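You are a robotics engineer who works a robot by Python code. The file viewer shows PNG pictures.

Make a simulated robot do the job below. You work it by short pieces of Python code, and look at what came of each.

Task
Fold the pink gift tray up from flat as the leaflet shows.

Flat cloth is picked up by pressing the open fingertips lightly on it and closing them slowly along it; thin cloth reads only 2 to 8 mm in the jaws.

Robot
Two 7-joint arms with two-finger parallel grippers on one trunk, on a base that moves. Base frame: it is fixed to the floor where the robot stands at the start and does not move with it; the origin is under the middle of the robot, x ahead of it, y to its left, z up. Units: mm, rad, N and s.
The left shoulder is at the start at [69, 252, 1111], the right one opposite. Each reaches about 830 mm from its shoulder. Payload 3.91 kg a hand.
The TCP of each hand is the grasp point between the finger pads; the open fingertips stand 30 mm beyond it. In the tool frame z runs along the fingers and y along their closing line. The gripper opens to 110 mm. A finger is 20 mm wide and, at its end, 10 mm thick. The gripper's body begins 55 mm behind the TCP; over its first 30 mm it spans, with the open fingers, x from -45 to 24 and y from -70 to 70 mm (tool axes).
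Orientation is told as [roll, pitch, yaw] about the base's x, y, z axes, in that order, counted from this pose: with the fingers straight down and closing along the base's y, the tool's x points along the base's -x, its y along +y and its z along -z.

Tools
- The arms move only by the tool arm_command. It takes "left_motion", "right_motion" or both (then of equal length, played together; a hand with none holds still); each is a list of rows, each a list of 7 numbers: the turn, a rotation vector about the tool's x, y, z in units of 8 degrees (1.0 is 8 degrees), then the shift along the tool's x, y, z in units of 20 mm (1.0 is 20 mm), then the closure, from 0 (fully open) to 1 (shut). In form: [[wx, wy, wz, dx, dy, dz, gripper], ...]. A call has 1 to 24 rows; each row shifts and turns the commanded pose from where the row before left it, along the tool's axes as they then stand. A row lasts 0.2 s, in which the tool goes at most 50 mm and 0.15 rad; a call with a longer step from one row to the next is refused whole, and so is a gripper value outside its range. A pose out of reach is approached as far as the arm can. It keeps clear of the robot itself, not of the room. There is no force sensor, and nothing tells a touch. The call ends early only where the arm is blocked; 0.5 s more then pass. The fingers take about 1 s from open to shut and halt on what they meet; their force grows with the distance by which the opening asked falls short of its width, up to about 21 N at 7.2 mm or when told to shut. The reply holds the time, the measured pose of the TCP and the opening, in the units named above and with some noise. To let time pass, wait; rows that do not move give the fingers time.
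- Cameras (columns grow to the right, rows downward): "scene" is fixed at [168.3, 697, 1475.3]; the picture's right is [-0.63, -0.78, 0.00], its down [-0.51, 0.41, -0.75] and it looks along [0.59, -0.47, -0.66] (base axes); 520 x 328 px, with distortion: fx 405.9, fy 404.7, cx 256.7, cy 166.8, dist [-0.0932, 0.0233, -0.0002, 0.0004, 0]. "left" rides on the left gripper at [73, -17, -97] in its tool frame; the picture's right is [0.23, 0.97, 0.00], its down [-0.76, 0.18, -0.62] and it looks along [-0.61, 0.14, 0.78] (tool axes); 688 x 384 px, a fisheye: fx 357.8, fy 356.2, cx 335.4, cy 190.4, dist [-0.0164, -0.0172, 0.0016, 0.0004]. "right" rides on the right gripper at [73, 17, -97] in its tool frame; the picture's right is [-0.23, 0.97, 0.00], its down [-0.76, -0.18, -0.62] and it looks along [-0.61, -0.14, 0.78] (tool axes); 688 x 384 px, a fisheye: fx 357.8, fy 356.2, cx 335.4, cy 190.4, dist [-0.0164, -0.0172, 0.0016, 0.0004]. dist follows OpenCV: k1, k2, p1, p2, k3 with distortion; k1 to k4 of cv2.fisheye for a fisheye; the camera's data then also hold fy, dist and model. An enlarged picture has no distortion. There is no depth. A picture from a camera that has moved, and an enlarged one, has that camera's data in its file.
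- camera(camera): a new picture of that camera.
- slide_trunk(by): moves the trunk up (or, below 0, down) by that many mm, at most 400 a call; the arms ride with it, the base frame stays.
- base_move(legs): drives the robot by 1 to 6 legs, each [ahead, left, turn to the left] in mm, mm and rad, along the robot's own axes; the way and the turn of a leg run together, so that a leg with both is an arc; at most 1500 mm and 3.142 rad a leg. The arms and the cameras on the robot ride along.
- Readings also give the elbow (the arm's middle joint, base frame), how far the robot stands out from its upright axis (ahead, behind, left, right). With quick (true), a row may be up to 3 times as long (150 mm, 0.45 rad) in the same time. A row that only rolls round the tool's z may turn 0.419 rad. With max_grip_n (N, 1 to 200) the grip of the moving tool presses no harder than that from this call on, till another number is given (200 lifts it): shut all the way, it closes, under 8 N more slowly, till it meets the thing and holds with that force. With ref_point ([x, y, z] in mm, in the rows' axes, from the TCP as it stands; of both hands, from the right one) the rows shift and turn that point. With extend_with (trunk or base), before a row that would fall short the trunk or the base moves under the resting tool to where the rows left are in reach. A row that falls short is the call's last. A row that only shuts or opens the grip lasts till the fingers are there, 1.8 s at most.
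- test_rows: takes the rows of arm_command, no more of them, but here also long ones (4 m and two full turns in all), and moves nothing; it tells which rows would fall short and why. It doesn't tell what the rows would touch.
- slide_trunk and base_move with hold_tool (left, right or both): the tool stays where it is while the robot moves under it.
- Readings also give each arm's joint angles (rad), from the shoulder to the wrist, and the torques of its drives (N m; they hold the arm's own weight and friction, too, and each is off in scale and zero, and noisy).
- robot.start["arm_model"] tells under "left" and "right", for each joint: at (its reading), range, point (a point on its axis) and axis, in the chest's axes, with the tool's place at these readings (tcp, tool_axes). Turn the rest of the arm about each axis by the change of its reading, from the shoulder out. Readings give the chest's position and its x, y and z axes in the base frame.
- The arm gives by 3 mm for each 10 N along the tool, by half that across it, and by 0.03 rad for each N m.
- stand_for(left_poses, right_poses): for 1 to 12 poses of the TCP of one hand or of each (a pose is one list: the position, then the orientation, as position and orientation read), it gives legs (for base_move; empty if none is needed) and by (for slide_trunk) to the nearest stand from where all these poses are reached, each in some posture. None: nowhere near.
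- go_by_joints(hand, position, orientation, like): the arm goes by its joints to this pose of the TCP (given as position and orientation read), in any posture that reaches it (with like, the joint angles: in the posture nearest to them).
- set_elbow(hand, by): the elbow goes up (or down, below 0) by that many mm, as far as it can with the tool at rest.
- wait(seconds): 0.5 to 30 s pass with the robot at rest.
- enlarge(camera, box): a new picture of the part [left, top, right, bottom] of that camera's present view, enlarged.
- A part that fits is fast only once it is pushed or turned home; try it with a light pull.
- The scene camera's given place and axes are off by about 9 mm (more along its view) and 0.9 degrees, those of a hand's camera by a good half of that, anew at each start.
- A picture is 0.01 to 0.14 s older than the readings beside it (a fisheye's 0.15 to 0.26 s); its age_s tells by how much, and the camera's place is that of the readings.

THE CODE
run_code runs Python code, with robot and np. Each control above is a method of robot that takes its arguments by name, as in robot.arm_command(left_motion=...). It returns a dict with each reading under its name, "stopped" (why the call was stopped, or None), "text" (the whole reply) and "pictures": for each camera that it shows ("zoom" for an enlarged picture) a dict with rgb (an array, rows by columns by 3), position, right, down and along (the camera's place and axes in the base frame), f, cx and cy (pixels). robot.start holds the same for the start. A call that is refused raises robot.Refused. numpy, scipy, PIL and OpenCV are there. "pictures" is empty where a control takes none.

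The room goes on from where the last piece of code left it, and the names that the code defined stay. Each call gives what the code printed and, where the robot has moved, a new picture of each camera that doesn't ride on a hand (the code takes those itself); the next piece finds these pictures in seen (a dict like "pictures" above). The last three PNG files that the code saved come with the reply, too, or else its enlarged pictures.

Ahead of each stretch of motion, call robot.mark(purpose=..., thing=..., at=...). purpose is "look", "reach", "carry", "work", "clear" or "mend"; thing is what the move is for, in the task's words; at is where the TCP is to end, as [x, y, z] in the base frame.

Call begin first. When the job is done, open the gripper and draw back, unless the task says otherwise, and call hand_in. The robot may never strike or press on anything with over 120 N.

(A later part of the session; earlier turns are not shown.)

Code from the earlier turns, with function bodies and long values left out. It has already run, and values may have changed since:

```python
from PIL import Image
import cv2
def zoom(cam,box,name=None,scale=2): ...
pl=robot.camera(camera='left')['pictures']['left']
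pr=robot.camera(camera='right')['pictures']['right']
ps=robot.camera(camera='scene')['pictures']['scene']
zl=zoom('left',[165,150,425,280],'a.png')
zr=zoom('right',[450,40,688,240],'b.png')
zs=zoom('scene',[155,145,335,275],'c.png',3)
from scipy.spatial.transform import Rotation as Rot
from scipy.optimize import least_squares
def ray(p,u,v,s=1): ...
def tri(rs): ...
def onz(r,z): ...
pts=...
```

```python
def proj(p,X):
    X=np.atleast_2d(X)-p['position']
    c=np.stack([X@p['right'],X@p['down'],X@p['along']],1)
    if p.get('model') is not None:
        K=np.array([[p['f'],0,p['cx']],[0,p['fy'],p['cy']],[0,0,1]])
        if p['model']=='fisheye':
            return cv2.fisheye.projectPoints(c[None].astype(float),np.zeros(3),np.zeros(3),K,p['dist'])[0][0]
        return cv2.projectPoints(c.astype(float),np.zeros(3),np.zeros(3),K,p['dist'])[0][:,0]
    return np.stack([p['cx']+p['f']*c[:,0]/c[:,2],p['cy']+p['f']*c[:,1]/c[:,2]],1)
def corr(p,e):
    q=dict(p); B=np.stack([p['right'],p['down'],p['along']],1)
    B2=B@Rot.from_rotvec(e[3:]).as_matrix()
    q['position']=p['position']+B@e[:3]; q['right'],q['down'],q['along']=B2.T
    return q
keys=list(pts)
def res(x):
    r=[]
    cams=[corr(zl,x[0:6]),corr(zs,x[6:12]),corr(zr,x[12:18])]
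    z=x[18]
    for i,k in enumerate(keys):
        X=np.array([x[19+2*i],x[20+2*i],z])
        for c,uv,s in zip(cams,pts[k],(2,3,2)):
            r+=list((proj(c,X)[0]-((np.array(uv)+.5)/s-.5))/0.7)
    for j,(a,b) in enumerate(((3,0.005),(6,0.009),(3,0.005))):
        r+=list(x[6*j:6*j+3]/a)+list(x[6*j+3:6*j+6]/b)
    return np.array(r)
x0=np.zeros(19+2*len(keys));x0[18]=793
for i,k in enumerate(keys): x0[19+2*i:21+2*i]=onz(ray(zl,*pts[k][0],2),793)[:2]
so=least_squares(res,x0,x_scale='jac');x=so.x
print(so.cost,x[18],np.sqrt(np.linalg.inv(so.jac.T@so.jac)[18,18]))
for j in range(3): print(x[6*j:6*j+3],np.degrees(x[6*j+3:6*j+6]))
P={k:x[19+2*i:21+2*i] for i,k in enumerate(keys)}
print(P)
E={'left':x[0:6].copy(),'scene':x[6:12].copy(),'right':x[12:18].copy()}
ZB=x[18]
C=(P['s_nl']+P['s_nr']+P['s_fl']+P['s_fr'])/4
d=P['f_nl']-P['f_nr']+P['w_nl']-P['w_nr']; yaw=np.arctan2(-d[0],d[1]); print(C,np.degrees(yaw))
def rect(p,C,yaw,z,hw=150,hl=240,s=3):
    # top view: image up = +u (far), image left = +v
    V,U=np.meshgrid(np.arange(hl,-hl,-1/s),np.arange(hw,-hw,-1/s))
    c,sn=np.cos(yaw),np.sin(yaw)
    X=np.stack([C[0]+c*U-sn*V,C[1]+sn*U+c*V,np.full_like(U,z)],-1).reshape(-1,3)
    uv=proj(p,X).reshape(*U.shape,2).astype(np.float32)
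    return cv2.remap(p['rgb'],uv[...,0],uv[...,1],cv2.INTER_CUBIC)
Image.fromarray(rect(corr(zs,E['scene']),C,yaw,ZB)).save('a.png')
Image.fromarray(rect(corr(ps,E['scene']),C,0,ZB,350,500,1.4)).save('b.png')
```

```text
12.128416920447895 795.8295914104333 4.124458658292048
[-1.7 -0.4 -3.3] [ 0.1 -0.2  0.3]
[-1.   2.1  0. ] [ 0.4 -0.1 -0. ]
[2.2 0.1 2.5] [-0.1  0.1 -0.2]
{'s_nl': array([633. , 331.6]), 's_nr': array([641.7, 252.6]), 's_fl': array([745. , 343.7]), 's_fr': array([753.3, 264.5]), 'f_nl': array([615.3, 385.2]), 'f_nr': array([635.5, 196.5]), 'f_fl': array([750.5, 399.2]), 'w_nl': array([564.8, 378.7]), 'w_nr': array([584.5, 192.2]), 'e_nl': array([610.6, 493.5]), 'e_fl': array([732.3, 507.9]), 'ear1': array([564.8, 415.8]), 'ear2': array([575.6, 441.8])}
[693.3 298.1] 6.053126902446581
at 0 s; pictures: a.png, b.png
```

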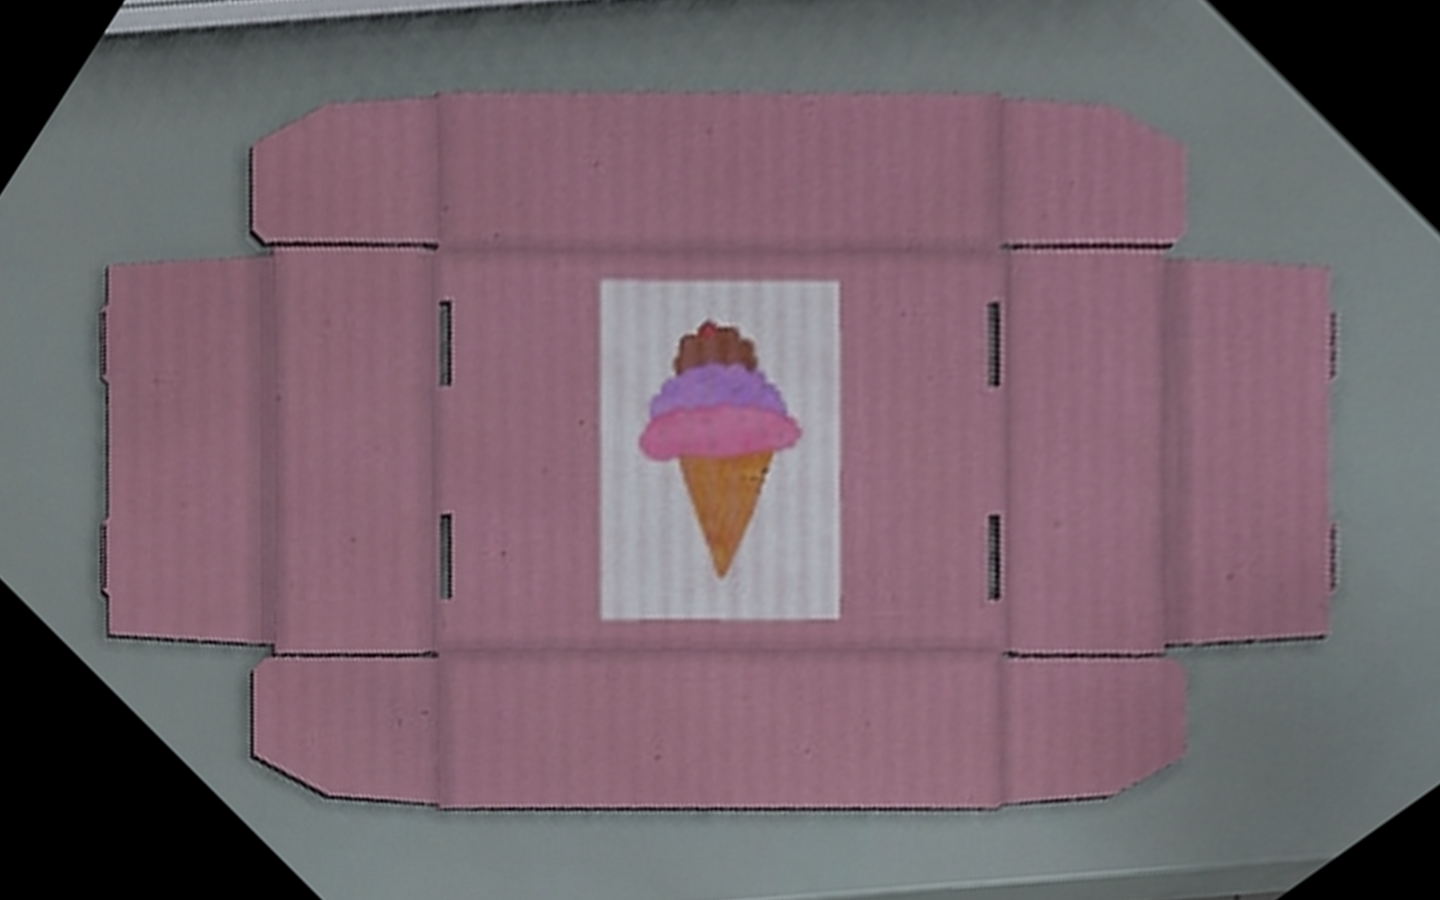

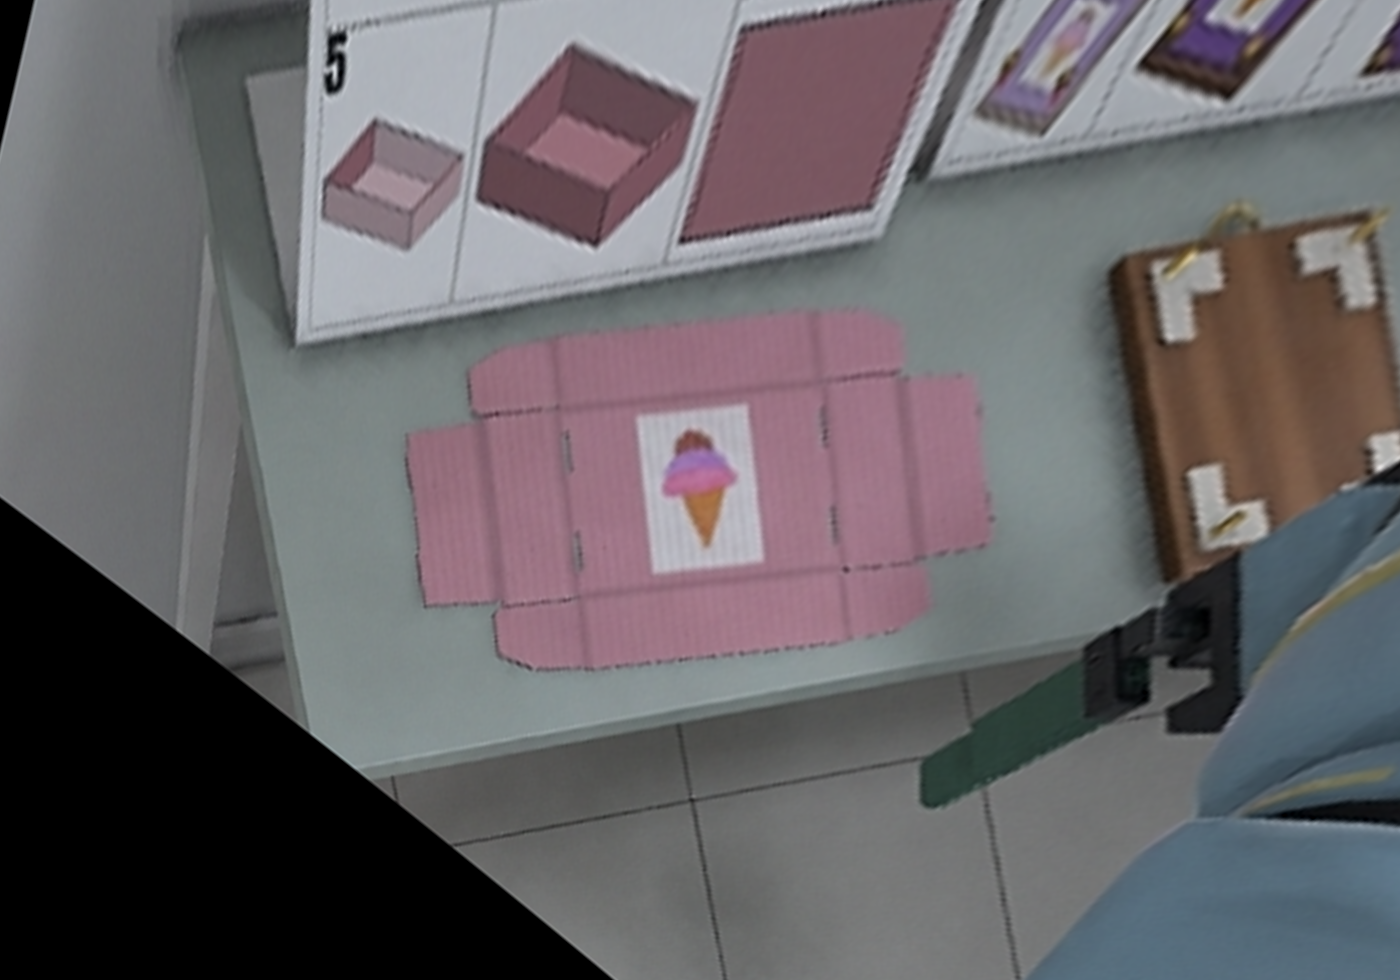

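```python
z1=zoom('scene',[335,150,425,235],'a.png',2)
z2=zoom('left',[140,90,230,180],'b.png',1)
z3=zoom('left',[425,140,515,230],'c.png',1)
plc=corr(pl,E['left']);prc=corr(pr,E['right']);psc=corr(ps,E['scene'])
for uv in [(985,338),(1100,343),(1215,350),(775,90),(1300,385),(1376,300)]: print(uv,onz(ray(plc,*uv,2),0))
for uv in [(430,295),(700,303),(965,317),(20,305)]: print('edge',uv,onz(ray(plc,*uv,2),ZB-1.5))
for uv in [(231,470),(492,290),(494,265),(655,160),(88,390),(422,655),(592,255),(728,315)]: print('s',uv,onz(ray(psc,*uv,2),ZB-1.5))
# leaflet lean: its top corners lie in the upright planes through its bottom corners
a=onz(ray(psc,231,470,2),ZB);b=onz(ray(psc,492,290,2),ZB);n=(b-a)/np.linalg.norm(b-a)
for q,uv in ((a,(84,216)),(b,(401,78))):
    o,d=ray(psc,*uv,2);t=((q-o)@n)/(d@n);print(o+t*d)
```

```text
(985, 338) [ 935.6 1155.5    0. ]
(1100, 343) [ 869.  1473.4    0. ]
(1215, 350) [ 784.4 1888.2    0. ]
(775, 90) [545.3 538.2   0. ]
(1300, 385) [ 786.8 2419.9    0. ]
(1376, 300) [ 400.2 2582.2    0. ]
edge (430, 295) [557.2 183.7 794.3]
edge (700, 303) [524.  370.1 794.3]
edge (965, 317) [488.2 562.6 794.3]
edge (20, 305) [ 644.2 -277.5  794.3]
s (231, 470) [799.3 585.1 794.3]
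s (492, 290) [874.2 168.2 794.3]
s (494, 265) [918.8 130.1 794.3]
s (655, 160) [ 989.8 -276.5  794.3]
s (88, 390) [1027.4  672.5  794.3]
s (422, 655) [493.  541.9 794.3]
s (592, 255) [849.2   4.3 794.3]
s (728, 315) [634.7 -42.4 794.3]
[ 944.5  611.6 1059.4]
[1018.8  195.6 1059.4]
at 0 s; pictures: a.png, b.png, c.png
```

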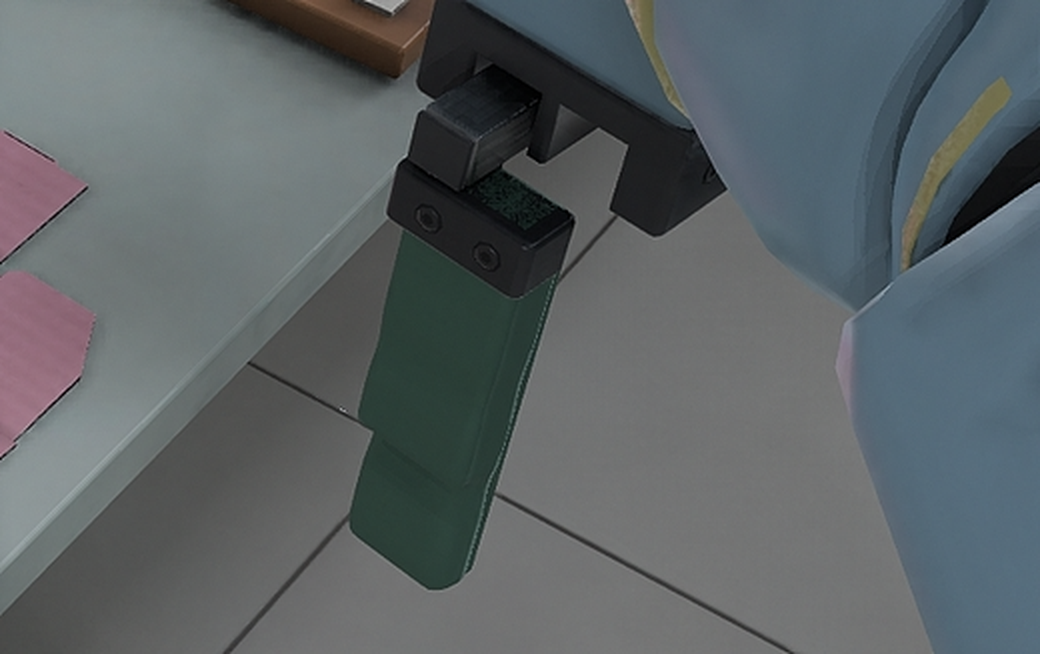

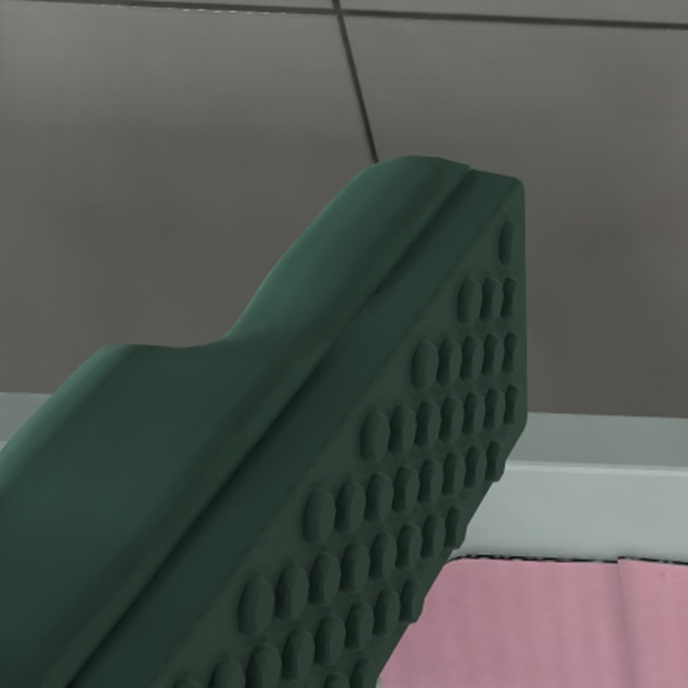

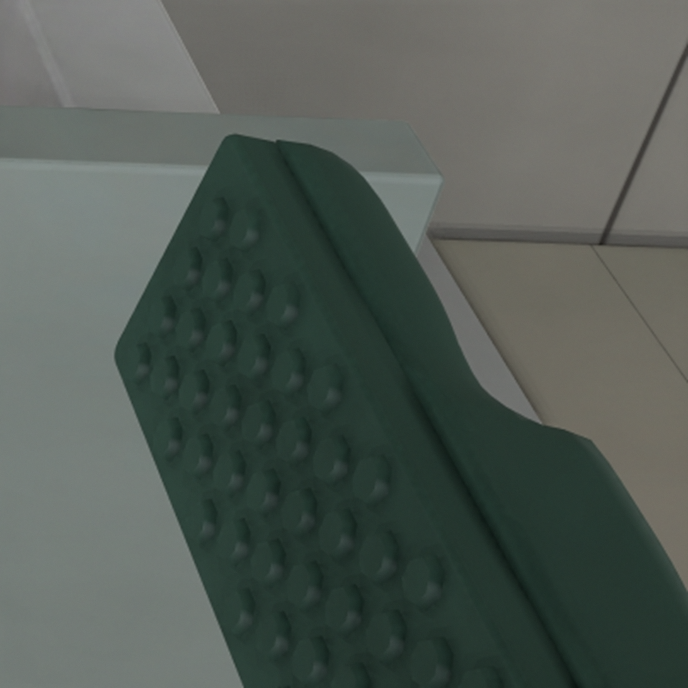

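```python
print('foot',onz(ray(corr(zr,E['right']),200,400,2),0),onz(ray(corr(zr,E['right']),130,420,2),0))
R0=np.diag([-1.,1.,-1.])
def rpy2R(o): return Rot.from_euler('xyz',o).as_matrix()@R0
def R2rpy(R): return Rot.from_matrix(R@R0).as_euler('xyz')
AM=robot.start['arm_model']
def fk(h,q,cp,ca):
    m=AM[h];R=np.eye(3);t=np.zeros(3);ptsj=[]
    for i in range(7):
        p=np.array(m['point'][i]);a=np.array(m['axis'][i]);ptsj.append(R@p+t)
        Ri=Rot.from_rotvec(a/np.linalg.norm(a)*(q[i]-m['at'][i])).as_matrix()
        t=t+R@(p-Ri@p);R=R@Ri
    A=np.array(ca).T
    return A@(R@np.array(m['tcp'])+t)+cp, A@R@np.array(m['tool_axes']).T, [A@p+cp for p in ptsj]
def ik(h,p,R,q0,cp,ca,w=3):
    rg=np.array(AM[h]['range']);q0=np.array(q0)
    def f(q):
        a,B,_=fk(h,q,cp,ca)
        return np.r_[a-p,200*Rot.from_matrix(B.T@R).as_rotvec(),w*(q-q0)*0.1]
    s=least_squares(f,np.clip(q0,rg[:,0]+1e-3,rg[:,1]-1e-3),bounds=(rg[:,0],rg[:,1]))
    return s.x,np.linalg.norm(s.fun[:6])
S=robot.start
cp=np.array(S['chest position']);ca=S['chest axes']
print(fk('left',S['left_joint angles'],cp,ca)[:2])
np.set_printoptions(precision=2)
def Rx(a): return Rot.from_euler('x',a,degrees=True).as_matrix()
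def Ry(a): return Rot.from_euler('y',a,degrees=True).as_matrix()
def Rz(a): return Rot.from_euler('z',a,degrees=True).as_matrix()
for h,sg in (('left',1),('right',-1)):
  for yw in (-90,0,90):
    q=np.array(S[h+'_joint angles']);p0=np.array(S[h+'_position'])
    for t in np.linspace(0.1,1,10):
        q,e=ik(h,p0+(np.array([560,55*sg,826])-p0)*t,Rz(yw*t)@R0,q,cp,ca)
    print(h,yw,q,round(e,1),fk(h,q,cp,ca)[2][3])
```

```text
foot [110.1 150.4   0. ] [105.3  68.    0. ]
(array([ 349.5,  311.7, 1111.9]), array([[-1., -0.,  0.],
       [-0.,  1.,  0.],
       [-0.,  0., -1.]]))
left -90 [-1.15  2.57  1.42  1.72  1.44 -1.14 -0.4 ] 74.5 [ 362.25  407.4  1080.85]
left 0 [-1.15  2.57  1.42  1.72  1.44 -1.14  1.17] 74.5 [ 362.25  407.4  1080.85]
left 90 [-1.15  2.57  1.42  1.72  1.44 -1.14  2.74] 74.5 [ 362.25  407.4  1080.85]
right -90 [ 1.98  0.26 -1.71  1.34 -1.63  1.39 -0.47] 0.0 [ 395.77 -309.74 1074.3 ]
right 0 [ 1.96  0.26 -1.69  1.34 -1.65  1.4  -2.05] 0.0 [ 395.14 -310.33 1069.88]
right 90 [ 2.46  0.08 -2.43  1.69 -1.57  0.7  -3.  ] 69.1 [ 386.38 -259.61 1213.76]
at 0 s; pictures: none, as the robot has not moved
```

```python
rng=np.random.default_rng(0)
for h,sg in (('left',1),('right',-1)):
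    rg=np.array(AM[h]['range']);print(h,S[h+'_joint angles'])
    sols=[]
    for i in range(40):
        q,e=ik(h,np.array([540,55*sg,826]),R0,rng.uniform(rg[:,0],rg[:,1]),cp,ca,w=0.3)
        if e<1: sols.append(q)
    sols.sort(key=lambda q:(np.sign(q[2]),np.sign(q[5]),q[0]))
    for q in sols: print(q,fk(h,q,cp,ca)[2][3].round())
```

```text
left [0.25, 2.075, 0.717, 2.199, 2.204, -1.592, 0.883]
[ 1.36  0.08 -0.76  1.45  0.67 -2.01  0.84] [334. 257. 908.]
[ 1.36  0.08 -0.76  1.45  0.67 -2.01  0.84] [334. 257. 908.]
[ 1.36  0.08 -0.76  1.45  0.67 -2.01  0.84] [334. 257. 908.]
[ 1.47  0.18 -0.95  1.45  0.87 -1.9   0.96] [351. 285. 935.]
[ 1.58  0.24 -1.12  1.45  1.04 -1.79  1.04] [364. 303. 964.]
[ 1.82  0.3  -1.49  1.45  1.33 -1.54  1.14] [ 385.  322. 1031.]
[ 1.99  0.3  -1.73  1.45  1.51 -1.37  1.17] [ 394.  320. 1078.]
[ 2.49 -0.03 -2.55  1.45  2.34 -0.78  0.92] [ 383.  225. 1220.]
[ 1.38  0.1  -0.81  1.45 -2.43  1.98 -2.27] [338. 264. 913.]
[ 1.7   0.28 -1.31  1.45 -1.95  1.67 -2.04] [376. 316. 998.]
[ 1.9   0.3  -1.61  1.45 -1.73  1.46 -1.99] [ 390.  322. 1053.]
[ 2.06  0.28 -1.84  1.45 -1.55  1.3  -1.97] [ 396.  315. 1099.]
[ 2.08  0.28 -1.86  1.45 -1.53  1.28 -1.97] [ 396.  314. 1102.]
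[ 2.13  0.26 -1.94  1.45 -1.47  1.23 -1.98] [ 397.  310. 1117.]
[ 2.21  0.23 -2.06  1.45 -1.37  1.14 -1.99] [ 398.  300. 1140.]
[ 2.28  0.18 -2.18  1.45 -1.26  1.04 -2.02] [ 397.  286. 1163.]
right [2.285, 0.243, -1.485, 1.531, -1.374, 1.71, -1.831]
[ 1.36  0.08 -0.76  1.44  0.66 -2.01  0.84] [ 334. -258.  908.]
[ 1.36  0.08 -0.76  1.44  0.66 -2.01  0.84] [ 334. -258.  908.]
[ 1.36  0.08 -0.76  1.44  0.66 -2.01  0.84] [ 334. -258.  908.]
[ 1.36  0.08 -0.76  1.44  0.66 -2.01  0.84] [ 334. -258.  908.]
[ 1.36  0.08 -0.76  1.44  0.66 -2.01  0.84] [ 334. -258.  908.]
[ 1.51  0.2  -1.03  1.44  0.95 -1.85  1.  ] [ 357. -294.  948.]
[ 1.98  0.29 -1.72  1.44  1.5  -1.38  1.17] [ 394. -320. 1075.]
[ 2.12  0.26 -1.93  1.44  1.67 -1.23  1.16] [ 398. -310. 1116.]
[ 2.14  0.25 -1.96  1.44  1.68 -1.21  1.16] [ 398. -308. 1121.]
[ 2.29  0.17 -2.2   1.44  1.9  -1.03  1.12] [ 397. -284. 1166.]
[ 1.74  0.29 -1.37  1.44 -1.91  1.63 -2.03] [ 380. -319. 1008.]
[ 1.94  0.3  -1.66  1.44 -1.68  1.42 -1.98] [ 392. -322. 1064.]
[ 2.1   0.26 -1.9   1.44 -1.5   1.25 -1.98] [ 397. -312. 1110.]
[ 2.11  0.26 -1.91  1.44 -1.49  1.25 -1.98] [ 398. -311. 1112.]
[ 2.21  0.22 -2.07  1.44 -1.36  1.13 -1.99] [ 398. -299. 1142.]
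[ 2.32  0.15 -2.24  1.44 -1.2   1.   -2.04] [ 396. -278. 1173.]
[ 2.43  0.04 -2.44  1.44 -0.96  0.85 -2.14] [ 389. -246. 1205.]
[ 2.45  0.01 -2.48  1.44 -0.9   0.82 -2.17] [ 387. -238. 1211.]
at 0 s; pictures: none, as the robot has not moved
```

```python
def segd(a,b,c,d):
    t=np.linspace(0,1,30)[:,None];A=a+(b-a)*t;B=c+(d-c)*np.linspace(0,1,60)[:,None]
    return np.linalg.norm(A[:,None]-B[None],axis=2).min()
cam=np.array([168.3,697,1475.3]);T=np.array([C[0],C[1],820.])
for dist in (520,570):
  for off in (-80,0,80,160):
    out=[]
    for q0 in ([1.58,.24,-1.12,1.45,1.04,-1.79,-.5],[1.9,.3,-1.6,1.45,1.4,-1.45,-.4],[2.3,.17,-2.2,1.44,1.9,-1.03,-.4]):
        Rb=Rz(6);b=T-Rb@np.array([dist,off,820.])
        q,e=ik('left',np.array([dist-65,off+45,826]),Rz(-90)@R0,q0,cp,ca,w=0.5)
        p,_,J=fk('left',q,cp,ca);J=[Rb@j+b for j in J];p=Rb@p+b
        out.append((round(e),int(J[3][2]),[int(segd(x_,y_,cam,T)) for x_,y_ in ((J[1],J[3]),(J[3],J[5]),(J[5],(J[5]+p)/2))]))
    print(dist,off,out)
```

```text
520 -80 [(0, 943, [172, 32, 20]), (0, 1043, [137, 55, 20]), (0, 1178, [70, 78, 20])]
520 0 [(0, 938, [154, 28, 20]), (0, 1047, [111, 53, 20]), (0, 1192, [33, 80, 20])]
520 80 [(0, 943, [143, 21, 20]), (0, 1053, [91, 46, 20]), (0, 1199, [6, 79, 20])]
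520 160 [(0, 960, [140, 11, 20]), (0, 1062, [82, 31, 20]), (0, 1199, [21, 72, 20])]
570 -80 [(0, 961, [175, 23, 20]), (0, 1048, [136, 42, 20]), (0, 1160, [65, 62, 20])]
570 0 [(0, 953, [166, 19, 20]), (0, 1050, [118, 40, 20]), (0, 1176, [34, 66, 20])]
570 80 [(0, 954, [159, 11, 20]), (0, 1055, [103, 31, 20]), (0, 1185, [8, 62, 20])]
570 160 [(0, 964, [157, 4, 20]), (0, 1062, [94, 16, 20]), (0, 1188, [16, 43, 20])]
at 0 s; pictures: none, as the robot has not moved
```

```python
robot.mark(purpose='reach',thing='pink gift tray',at=[665,278,1041])
r=robot.base_move(legs=[[180,237,0.107]])
print(r['text'])
S=r
pl1=robot.camera(camera='left')['pictures']['left']
pr1=robot.camera(camera='right')['pictures']['right']
def sv(p,n,s=2):
    im=Image.fromarray(p['rgb']); im.resize((int(im.width*s),int(im.height*s)),Image.LANCZOS).save(n)
sv(pl1,'l.png');sv(pr1,'r.png')
```

```text
time_s: 2.8
left_position: [479.6, 593.5, 1111.6]
left_orientation: [-0.001, -0.003, 0.112]
left_grip_width: 110.1
left_joint angles: [0.248, 2.075, 0.717, 2.199, 2.204, -1.592, 0.883]
left_joint torques: [8.05, 9.35, 6.0, -3.87, -0.08, 0.0, -0.02]
left_elbow: [241.6, 788.7, 1276.9]
right_position: [662.6, 282.1, 1041.9]
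right_orientation: [0.0, -0.002, 0.109]
right_grip_width: 110.1
right_joint angles: [2.285, 0.243, -1.485, 1.531, -1.374, 1.712, -1.831]
right_joint torques: [19.02, 1.36, 8.21, 1.22, -0.04, -0.08, 0.01]
right_elbow: [587.8, -11.0, 1179.9]
trunk travel left (down, up): [-375.0, 139.0]
robot x, y, heading: [165.8, 244.7, 0.112]
stands out: [543.0, 300.0, 612.0, 367.0]
chest position: [216.7, 250.5, 1119.9]
chest axes: [[0.8698, 0.0966, -0.4839], [-0.1101, 0.9939, 0.0006], [0.481, 0.0527, 0.8751]]
at 3 s; pictures: scene, l.png, r.png
```

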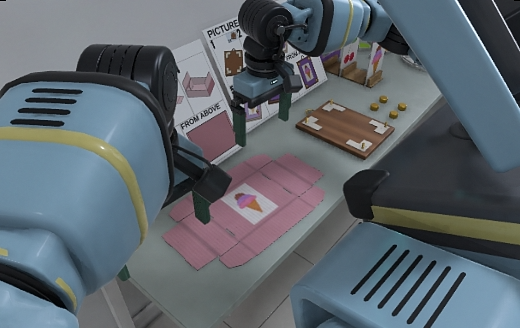

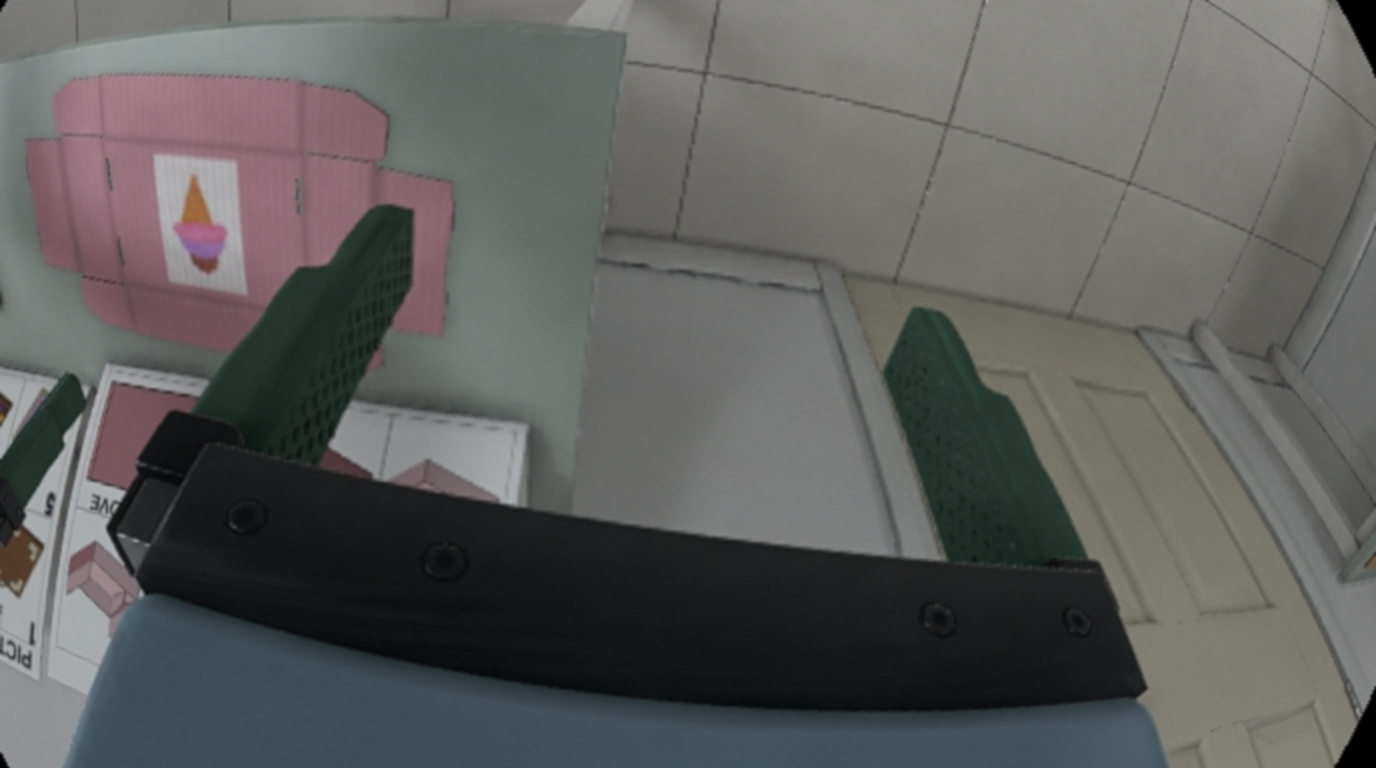

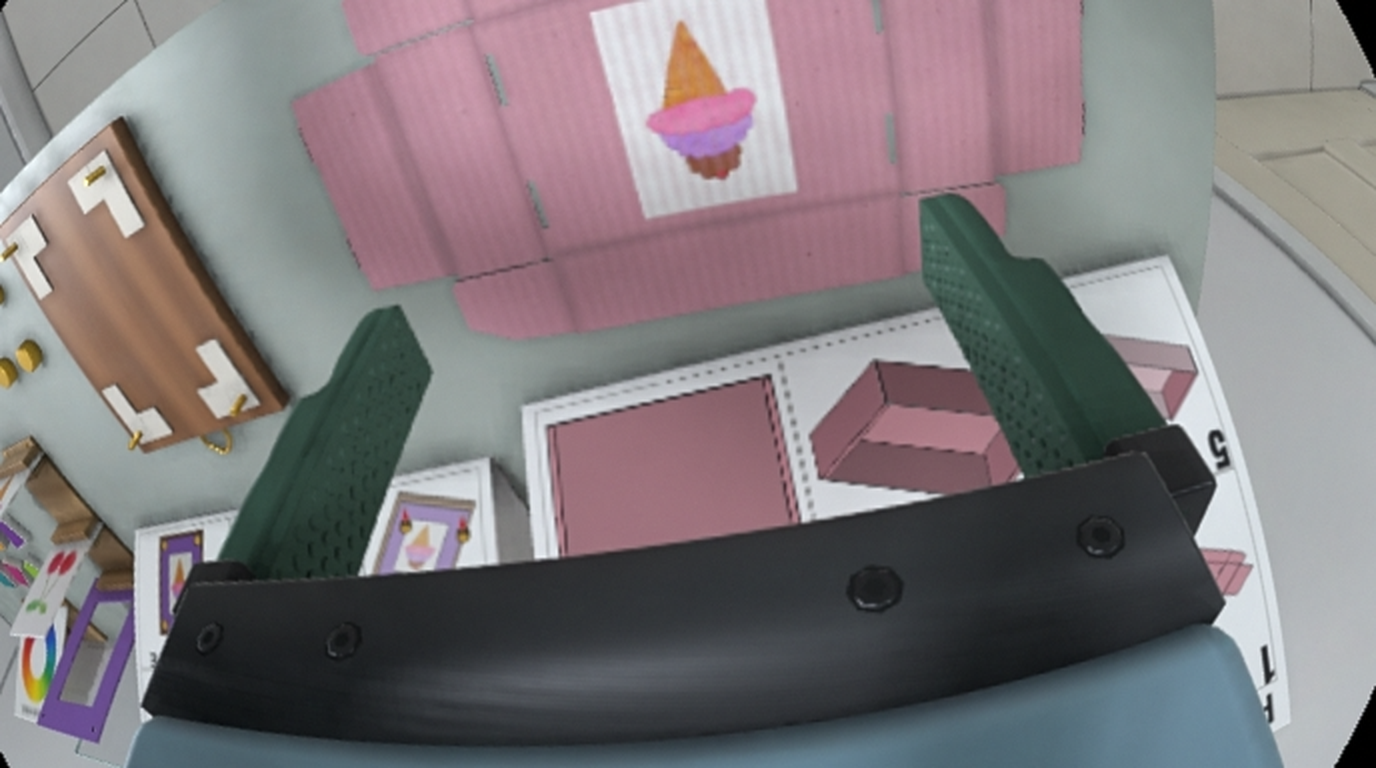

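```python
TPL=rect(corr(zs,E['scene']),C,yaw,ZB)
KP=[(56.5,39.8),(56.5,-39.8),(-56.5,39.8),(-56.5,-39.8),(-40,0),(5,22),(8,-22),(35,0),
    (36,91),(-36,91),(36,-91),(-36,-91),(67,95),(-67,95),(67,-95),(-67,-95),(61,203),(-61,203),(61,-203),(-61,-203),(-108,143),(-108,-143),(108,143),(108,-143),(67,150),(-67,150),(67,-150),(-67,-150)]
def W(u,v,z,Cc=None,yw=None):
    Cc=C if Cc is None else Cc; yw=yaw if yw is None else yw
    return np.array([Cc[0]+np.cos(yw)*u-np.sin(yw)*v,Cc[1]+np.sin(yw)*u+np.cos(yw)*v,z])
def match(p,cam,hw=54,sr=24,thr=0.8,kp=None):
    pc=corr(p,E[cam]);im=rect(pc,C,yaw,ZB);out=[]
    for u,v in (kp or KP):
        r_,c_=int(round((150-u)*3)),int(round((240-v)*3))
        uv=proj(pc,W(u,v,ZB))[0]
        if not(15<uv[0]<p['rgb'].shape[1]-15 and 15<uv[1]<p['rgb'].shape[0]-15): continue
        t=cv2.GaussianBlur(TPL[r_-hw:r_+hw+1,c_-hw:c_+hw+1],(0,0),1.5);s=im[r_-hw-sr:r_+hw+sr+1,c_-hw-sr:c_+hw+sr+1]
        m=cv2.matchTemplate(s,t,cv2.TM_CCOEFF_NORMED);_,mx,_,(j,i)=cv2.minMaxLoc(m)
        if mx<thr or min(i,j)<1 or max(i,j)>=2*sr: continue
        di=0.5*(m[i-1,j]-m[i+1,j])/(m[i-1,j]-2*m[i,j]+m[i+1,j]);dj=0.5*(m[i,j-1]-m[i,j+1])/(m[i,j-1]-2*m[i,j]+m[i,j+1])
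        du,dv=-(i+di-sr)/3,-(j+dj-sr)/3
        out.append(((u,v),proj(pc,W(u+du,v+dv,ZB))[0]))
    return out
zl1=zoom('left',[5,25,235,190]);zr1=zoom('right',[200,0,500,180])
OBS=[]
for p,cam in ((zs,'scene'),(zl,'left'),(zr,'right'),(pl1,'left'),(pr1,'right'),(zl1,'left'),(zr1,'right')):
    m=match(p,cam);print(cam,len(m));OBS.append((p,cam,m))
CAMS=['left','scene','right']
def bundle(OBS):
    n=len(OBS)
    def f(x):
        r=[]
        for k,(p,cam,m) in enumerate(OBS):
            if not m: continue
            j=CAMS.index(cam);pc=corr(corr(p,x[6*j:6*j+6]),x[25+6*k:31+6*k])
            uv=np.array([a for a,b in m]);U=uv[:,0]*x[22]+uv[:,1]*x[24];V=uv[:,1]*x[23]
            X=np.stack([x[18]+np.cos(x[20])*U-np.sin(x[20])*V,x[19]+np.sin(x[20])*U+np.cos(x[20])*V,np.full(len(m),x[21])],1)
            dist=np.linalg.norm(X-pc['position'],axis=1)[:,None]
            sig=np.where(abs(uv[:,1:2])<45,0.25,0.6)+0.0005*dist
            r+=list(((proj(pc,X)-np.array([b for a,b in m]))*dist/p['f']/sig).ravel())
        for j,(a,b) in enumerate(((3,0.005),(6,0.009),(3,0.005))): r+=list(x[6*j:6*j+3]/a)+list(x[6*j+3:6*j+6]/b)
        for k in range(n): r+=list(x[25+6*k:28+6*k]/0.5)+list(x[28+6*k:31+6*k]/0.002)
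        return np.array(r)
    x0=np.r_[E['left'],E['scene'],E['right'],C,yaw,ZB,1,1,0,np.zeros(6*n)]
    s=least_squares(f,x0,x_scale='jac',loss='soft_l1');x=s.x
    sd=np.sqrt(np.diag(np.linalg.inv(s.jac.T@s.jac)))
    print('cost',s.cost,len(s.fun),'C',x[18:20],'yaw',np.degrees(x[20]),'z',x[21],'sd',sd[[18,19,21]],'scale',np.round(x[22:25]*100,2))
    for j in range(3): print(CAMS[j],x[6*j:6*j+3],np.degrees(x[6*j+3:6*j+6]))
    return x
xb=bundle(OBS)
```

```text
scene 27
left 17
right 16
left 13
right 9
left 21
right 16
cost 20.994295011069738 298 C [686.89 296.66] yaw 5.8889975286549054 z 801.2942912977002 sd [3.21 2.59 3.52] scale [98.7  99.41 -0.06]
left [-1.05 -0.17 -7.14] [ 0.27 -0.17  0.37]
scene [-2.33  0.17  1.22] [ 0.33  0.29 -0.06]
right [ 1.59 -0.54  2.51] [ 0.07  0.49 -0.11]
at 3 s; pictures: 023_zoom.png, 024_zoom.png
```

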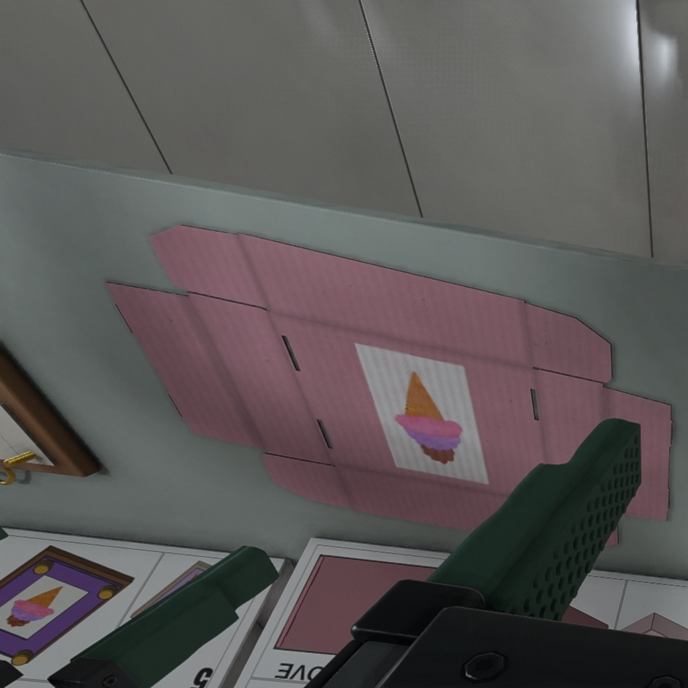

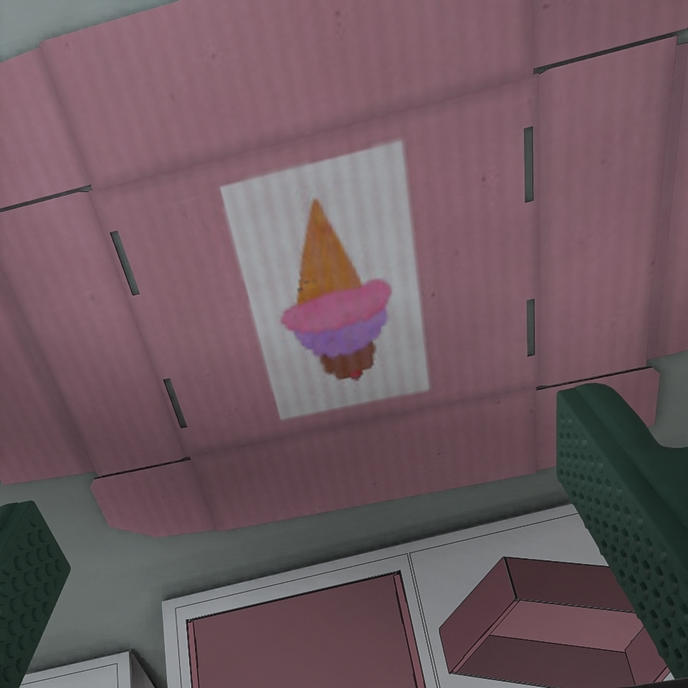

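```python
z4=zoom('right',[160,130,250,220],'a.png',1)
z5=zoom('right',[430,75,520,165],'b.png',1)
cp=np.array(S['chest position']);ca=S['chest axes']
qd,e=ik('left',W(-72,40,905),Rz(6-90)@R0,[2.0,.3,-1.73,1.45,1.5,-1.37,-.4],cp,ca,w=0.5);print(qd,e)
qs=np.array(S['left_joint angles'])
for t in np.linspace(0,1,11):
    p,R,J=fk('left',qs+(qd-qs)*t,cp,ca);print(p.round(),R[:,2],J[3].round())
```

```text
[ 2.12  0.34 -1.67  1.8   1.59 -1.48 -0.12] 7.963623836131805e-06
[ 479.  594. 1111.] [ 0.  0. -1.] [ 242.  790. 1277.]
[ 482.  641. 1096.] [ 0.06 -0.13 -0.99] [ 207.  815. 1230.]
[ 489.  668. 1066.] [ 0.1  -0.26 -0.96] [ 192.  831. 1173.]
[ 504.  670. 1028.] [ 0.12 -0.39 -0.91] [ 200.  837. 1115.]
[529. 646. 991.] [ 0.11 -0.5  -0.86] [ 229.  833. 1063.]
[557. 599. 963.] [ 0.05 -0.57 -0.82] [ 275.  819. 1026.]
[583. 536. 944.] [-0.02 -0.58 -0.81] [ 332.  795. 1007.]
[600. 467. 933.] [-0.09 -0.53 -0.84] [ 392.  762. 1009.]
[608. 403. 925.] [-0.13 -0.41 -0.9 ] [ 447.  721. 1032.]
[610. 355. 915.] [-0.11 -0.23 -0.97] [ 491.  673. 1072.]
[617. 330. 905.] [ 0.  0. -1.] [ 518.  622. 1122.]
at 3 s; pictures: a.png, b.png
```

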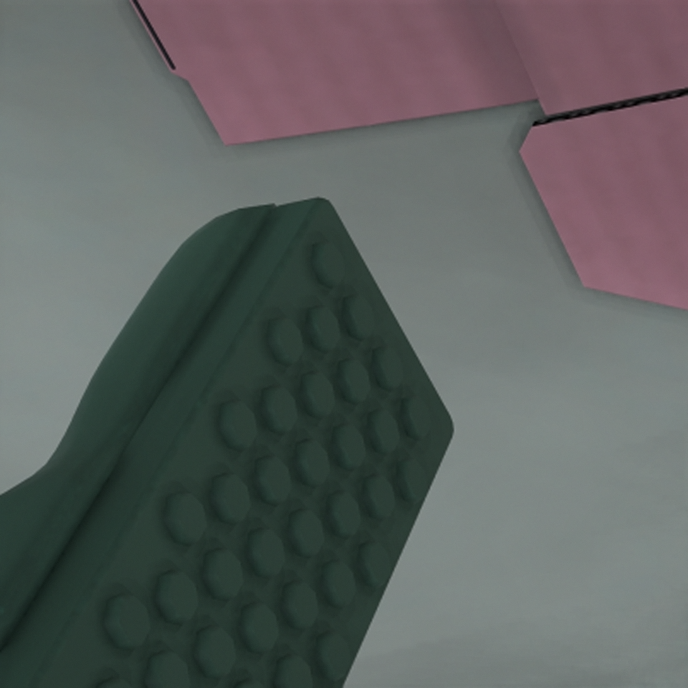

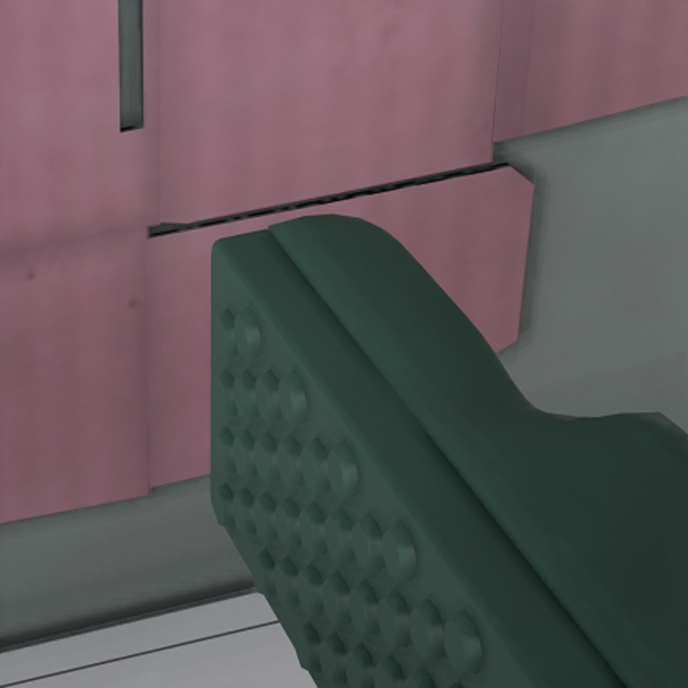

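```python
def toolcam(p,cam):
    s=-1 if cam=='left' else 1
    q=dict(p);q['position']=np.array([73,17*s,-97.])
    rt=np.array([-0.2298*s,0.9732,0]);al=np.array([-0.6066,-0.1432*s,0.7820]);al/=np.linalg.norm(al);rt-=al*(rt@al);rt/=np.linalg.norm(rt)
    q['right'],q['along'],q['down']=rt,al,np.cross(al,rt);return q
FO=[('left',z2,[10,-55.5,30],(525,179)),('left',z2,[-10,-55.5,30],(527,424)),('left',z3,[10,55.5,30],(229,133)),('left',z3,[-10,55.5,30],(113,358)),
    ('right',z4,[10,-55.5,30],(328,197)),('right',z4,[-10,-55.5,30],(455,430)),('right',z5,[10,55.5,30],(212,240)),('right',z5,[-10,55.5,30],(211,505))]
for cam,p,X,uv in FO:
    o,d=ray(toolcam(p,cam),*uv);o2,d2=ray(corr(toolcam(p,cam),xb[6*CAMS.index(cam):][:6]),*uv)
    print(cam,X,onz((o,d),30),onz((o2,d2),30))
```

```text
left [10, -55.5, 30] [  5.9  -54.05  30.  ] [  8.33 -58.02  30.  ]
left [-10, -55.5, 30] [-12.82 -53.95  30.  ] [-11.08 -58.02  30.  ]
left [10, 55.5, 30] [ 7.   53.25 30.  ] [ 8.68 53.64 30.  ]
left [-10, 55.5, 30] [-12.05  53.61  30.  ] [-11.09  53.83  30.  ]
right [10, -55.5, 30] [  9.06 -59.39  30.  ] [  8.44 -55.34  30.  ]
right [-10, -55.5, 30] [-10.56 -59.78  30.  ] [-10.75 -55.59  30.  ]
right [10, 55.5, 30] [ 8.46 52.75 30.  ] [ 8.29 54.58 30.  ]
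right [-10, 55.5, 30] [-11.17  52.6   30.  ] [-11.01  54.57  30.  ]
at 3 s; pictures: none, as the robot has not moved
```

```python
def bundle(OBS,extra=None):
    n=len(OBS)
    def f(x):
        r=[]
        for k,(p,cam,m) in enumerate(OBS):
            j=CAMS.index(cam);pc=corr(corr(p,x[6*j:6*j+6]),x[28+6*k:34+6*k])
            uv=np.array([a for a,b in m]);U=uv[:,0]*x[22]+uv[:,1]*x[24];V=uv[:,1]*x[23]
            X=np.stack([x[18]+np.cos(x[20])*U-np.sin(x[20])*V,x[19]+np.sin(x[20])*U+np.cos(x[20])*V,np.full(len(m),x[21])],1)
            dist=np.linalg.norm(X-pc['position'],axis=1)[:,None]
            sig=np.where(abs(uv[:,1:2])<45,0.25,0.6)+0.0005*dist
            r+=list(((proj(pc,X)-np.array([b for a,b in m]))*dist/p['f']/sig).ravel())
        for j,(a,b) in enumerate(((3,0.005),(6,0.009),(3,0.005))): r+=list(x[6*j:6*j+3]/a)+list(x[6*j+3:6*j+6]/b)
        for k in range(n): r+=list(x[28+6*k:31+6*k]/0.5)+list(x[31+6*k:34+6*k]/0.002)
        for cam,p,X,uv in FO:
            j=CAMS.index(cam);Xf=np.array([np.sign(X[0])*(9.7+x[25]),np.sign(X[1])*(55.3+x[26]),29.7+x[27]])
            r+=list((proj(corr(toolcam(p,cam),x[6*j:6*j+6]),Xf)[0]-uv)*150/p['f']/0.25)
        r+=[x[25]/0.4,x[26]/0.4,x[27]/0.7]
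        if extra: r+=extra(x)
        return np.array(r)
    x0=np.r_[E['left'],E['scene'],E['right'],C,yaw,ZB,1,1,0,0,0,0,np.zeros(6*n)]
    s=least_squares(f,x0,x_scale='jac',loss='soft_l1');x=s.x
    sd=np.sqrt(np.diag(np.linalg.inv(s.jac.T@s.jac)))
    print('cost',round(s.cost,1),len(s.fun),'C',x[18:20],'yaw',np.degrees(x[20]),'z',x[21],'sd',sd[[18,19,21]],'scale',np.round(x[22:25]*100,2),'fing',x[25:28])
    for j in range(3): print(CAMS[j],x[6*j:6*j+3],np.degrees(x[6*j+3:6*j+6]))
    return x
def adopt(x):
    global C,yaw,ZB,ZT
    for j,c in enumerate(CAMS): E[c]=x[6*j:6*j+6].copy()
    C=x[18:20].copy();yaw=x[20];ZB=x[21];ZT=ZB-1.5
xb=bundle(OBS);adopt(xb)
CMD={h:[np.array(S[h+'_position'],float),rpy2R(S[h+'_orientation']),0.0] for h in ('left','right')}
def TP(h_uvz,Rt,tip=(0,0,30),g=None):
    "pose that puts tool point tip at tray-frame (u,v,height over table); Rt = turn in the tray frame from fingers-down"
    R=Rz(np.degrees(yaw))@Rt@R0
    return [W(h_uvz[0],h_uvz[1],ZT+h_uvz[2])-R@np.array(tip,float),R,g]
def toT(X):
    d=np.array(X,float)-np.array([C[0],C[1],ZT]);return Rz(-np.degrees(yaw))@d
def lerp(a,b,t):
    w=Rot.from_matrix(a[1].T@b[1]).as_rotvec()
    gb=a[2] if b[2] is None else b[2]
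    return [a[0]+(b[0]-a[0])*t,a[1]@Rot.from_rotvec(w*t).as_matrix(),a[2]+(gb-a[2])*t]
def seg(a,b,n,ease=True):
    ts=np.arange(1,n+1)/n
    if ease: ts=0.5*ts+0.5*(0.5-0.5*np.cos(np.pi*ts))
    return [lerp(a,b,t) for t in ts]
def rows(a,ps):
    out=[];p,R,g=a
    for q in ps:
        g=g if q[2] is None else q[2]
        out.append(list(np.degrees(Rot.from_matrix(R.T@q[1]).as_rotvec())/8)+list(R.T@(q[0]-p)/20)+[float(np.clip(g,0,1))]);p,R=q[0],q[1]
    return [[float(v) for v in r] for r in out],[p,R,g]
def rep(r):
    for h in ('left','right'):
        p=np.array(r[h+'_position']);R=rpy2R(r[h+'_orientation'])
        print(h,'tip',toT(p+R[:,2]*30),'meas-cmd',Rz(-np.degrees(yaw))@(p-CMD[h][0]),'rot',np.degrees(Rz(-np.degrees(yaw))@Rot.from_matrix(R@CMD[h][1].T).as_rotvec()),'w',r[h+'_grip_width'],'tq',r[h+'_joint torques'])
def play(left=None,right=None,test=False,**kw):
    global S
    n=max(len(left or []),len(right or []));a={};end={}
    for h,ps in (('left',left),('right',right)):
        if ps:
            ps=list(ps)+[ps[-1]]*(n-len(ps));a[h+'_motion'],end[h]=rows(CMD[h],ps)
    if test:
        print(robot.test_rows(**a)['text']);return
    for i in range(0,n,24):
        r=robot.arm_command(**{k:v[i:i+24] for k,v in a.items()},**kw);S=r
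        if r['stopped']: print('STOPPED',r['stopped'],r['text']);break
    CMD.update(end);rep(r);return r
def wg(w): return 1-w/110
HOLD=Rx(20)
tr=TP((0,-58,45),HOLD,g=1.0)
pr_=seg(CMD['right'],tr,8)
play(right=pr_,test=True)
robot.mark(purpose='reach',thing='floor of the pink gift tray',at=list(tr[0]))
r=play(right=pr_);print(r['text'])
tl=TP((-126,40,70),Ry(-2.5)@Rz(-90),tip=(0,-55,30),g=0.0)
robot.mark(purpose='reach',thing='near long wall of the pink gift tray',at=list(tl[0]))
r=robot.go_by_joints(hand='left',position=[float(v) for v in tl[0]],orientation=[float(v) for v in R2rpy(tl[1])],like=[2.1,.34,-1.67,1.8,1.59,-1.48,-.12]);S=r
CMD['left']=tl;print(r['text']);rep(r)
pl2=robot.camera(camera='left')['pictures']['left'];pr2=robot.camera(camera='right')['pictures']['right']
sv(pl2,'l.png');sv(pr2,'r.png')
```

```text
cost 25.1 317 C [685.56 297.52] yaw 5.800974897636627 z 801.5897196723855 sd [1.01 0.49 1.45] scale [98.76 99.53 -0.14] fing [-0.02  0.1   0.02]
left [ 1.75 -0.76 -6.71] [ 0.26 -0.33  0.39]
scene [-3.17  1.31 -0.69] [ 0.36  0.35 -0.03]
right [ 1.85 -1.31  0.63] [ 0.07  0.47 -0.11]
every row is in reach
left tip [-173.11  316.67  281.71] meas-cmd [1.85 1.42 0.2 ] rot [-0.    0.11 -0.  ] w 110.1 tq [8.27, 9.25, 6.35, -4.02, 0.0, -0.11, -0.03]
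right tip [  0.91 -55.21  42.05] meas-cmd [ 1.02  2.7  -2.98] rot [0.17 0.17 0.1 ] w 0.1 tq [19.3, -0.13, 8.75, 2.89, 0.2, -0.29, -0.09]
time_s: 4.7
left_position: [481.3, 595.1, 1111.8]
left_orientation: [-0.001, -0.001, 0.112]
left_grip_width: 110.1
left_joint angles: [0.246, 2.073, 0.716, 2.201, 2.203, -1.588, 0.883]
left_joint torques: [8.27, 9.25, 6.35, -4.02, 0.0, -0.11, -0.03]
left_elbow: [242.0, 792.2, 1276.7]
right_position: [693.2, 232.4, 870.3]
right_orientation: [0.352, 0.003, 0.103]
right_grip_width: 0.1
right_joint angles: [1.895, 0.555, -1.517, 1.684, -1.571, 1.234, -2.037]
right_joint torques: [19.3, -0.13, 8.75, 2.89, 0.2, -0.29, -0.09]
right_elbow: [575.1, -113.6, 1060.0]
right joints allow a turn about the tool's z of: [5.061, -0.873]
trunk travel left (down, up): [-375.0, 139.0]
robot x, y, heading: [166.1, 245.1, 0.112]
stands out: [572.0, 299.0, 612.0, 468.0]
chest position: [217.3, 252.7, 1121.3]
chest axes: [[0.8703, 0.0966, -0.483], [-0.1102, 0.9939, 0.0003], [0.4801, 0.053, 0.8756]]
time_s: 9.8
left_position: [609.6, 330.6, 902.4]
left_orientation: [0.04, 0.0, -1.469]
left_grip_width: 110.1
left_joint angles: [2.105, 0.351, -1.667, 1.857, 1.536, -1.478, -0.073]
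left_joint torques: [17.13, 0.07, 8.61, -0.33, -0.18, -0.12, -0.07]
left_elbow: [519.0, 626.9, 1121.4]
right_position: [693.2, 232.8, 870.3]
right_orientation: [0.35, 0.002, 0.104]
right_grip_width: 0.1
right_joint angles: [1.894, 0.553, -1.518, 1.682, -1.571, 1.232, -2.039]
right_joint torques: [19.02, 0.36, 8.68, 2.74, 0.24, -0.18, -0.06]
right_elbow: [573.1, -112.6, 1061.7]
trunk travel left (down, up): [-375.0, 139.0]
robot x, y, heading: [166.1, 245.1, 0.112]
stands out: [572.0, 299.0, 396.0, 467.0]
chest position: [217.5, 251.7, 1122.6]
chest axes: [[0.8709, 0.0965, -0.4819], [-0.1102, 0.9939, -0.0001], [0.479, 0.0532, 0.8762]]
left tip [-71.03  40.59  72.33] meas-cmd [ 0.13  0.59 -0.06] rot [-0.    0.21  0.03] w 110.1 tq [17.13, 0.07, 8.61, -0.33, -0.18, -0.12, -0.07]
right tip [  0.97 -54.87  42.03] meas-cmd [ 1.06  3.1  -2.98] rot [0.05 0.11 0.16] w 0.1 tq [19.02, 0.36, 8.68, 2.74, 0.24, -0.18, -0.06]
at 10 s; pictures: scene, l.png, r.png
```

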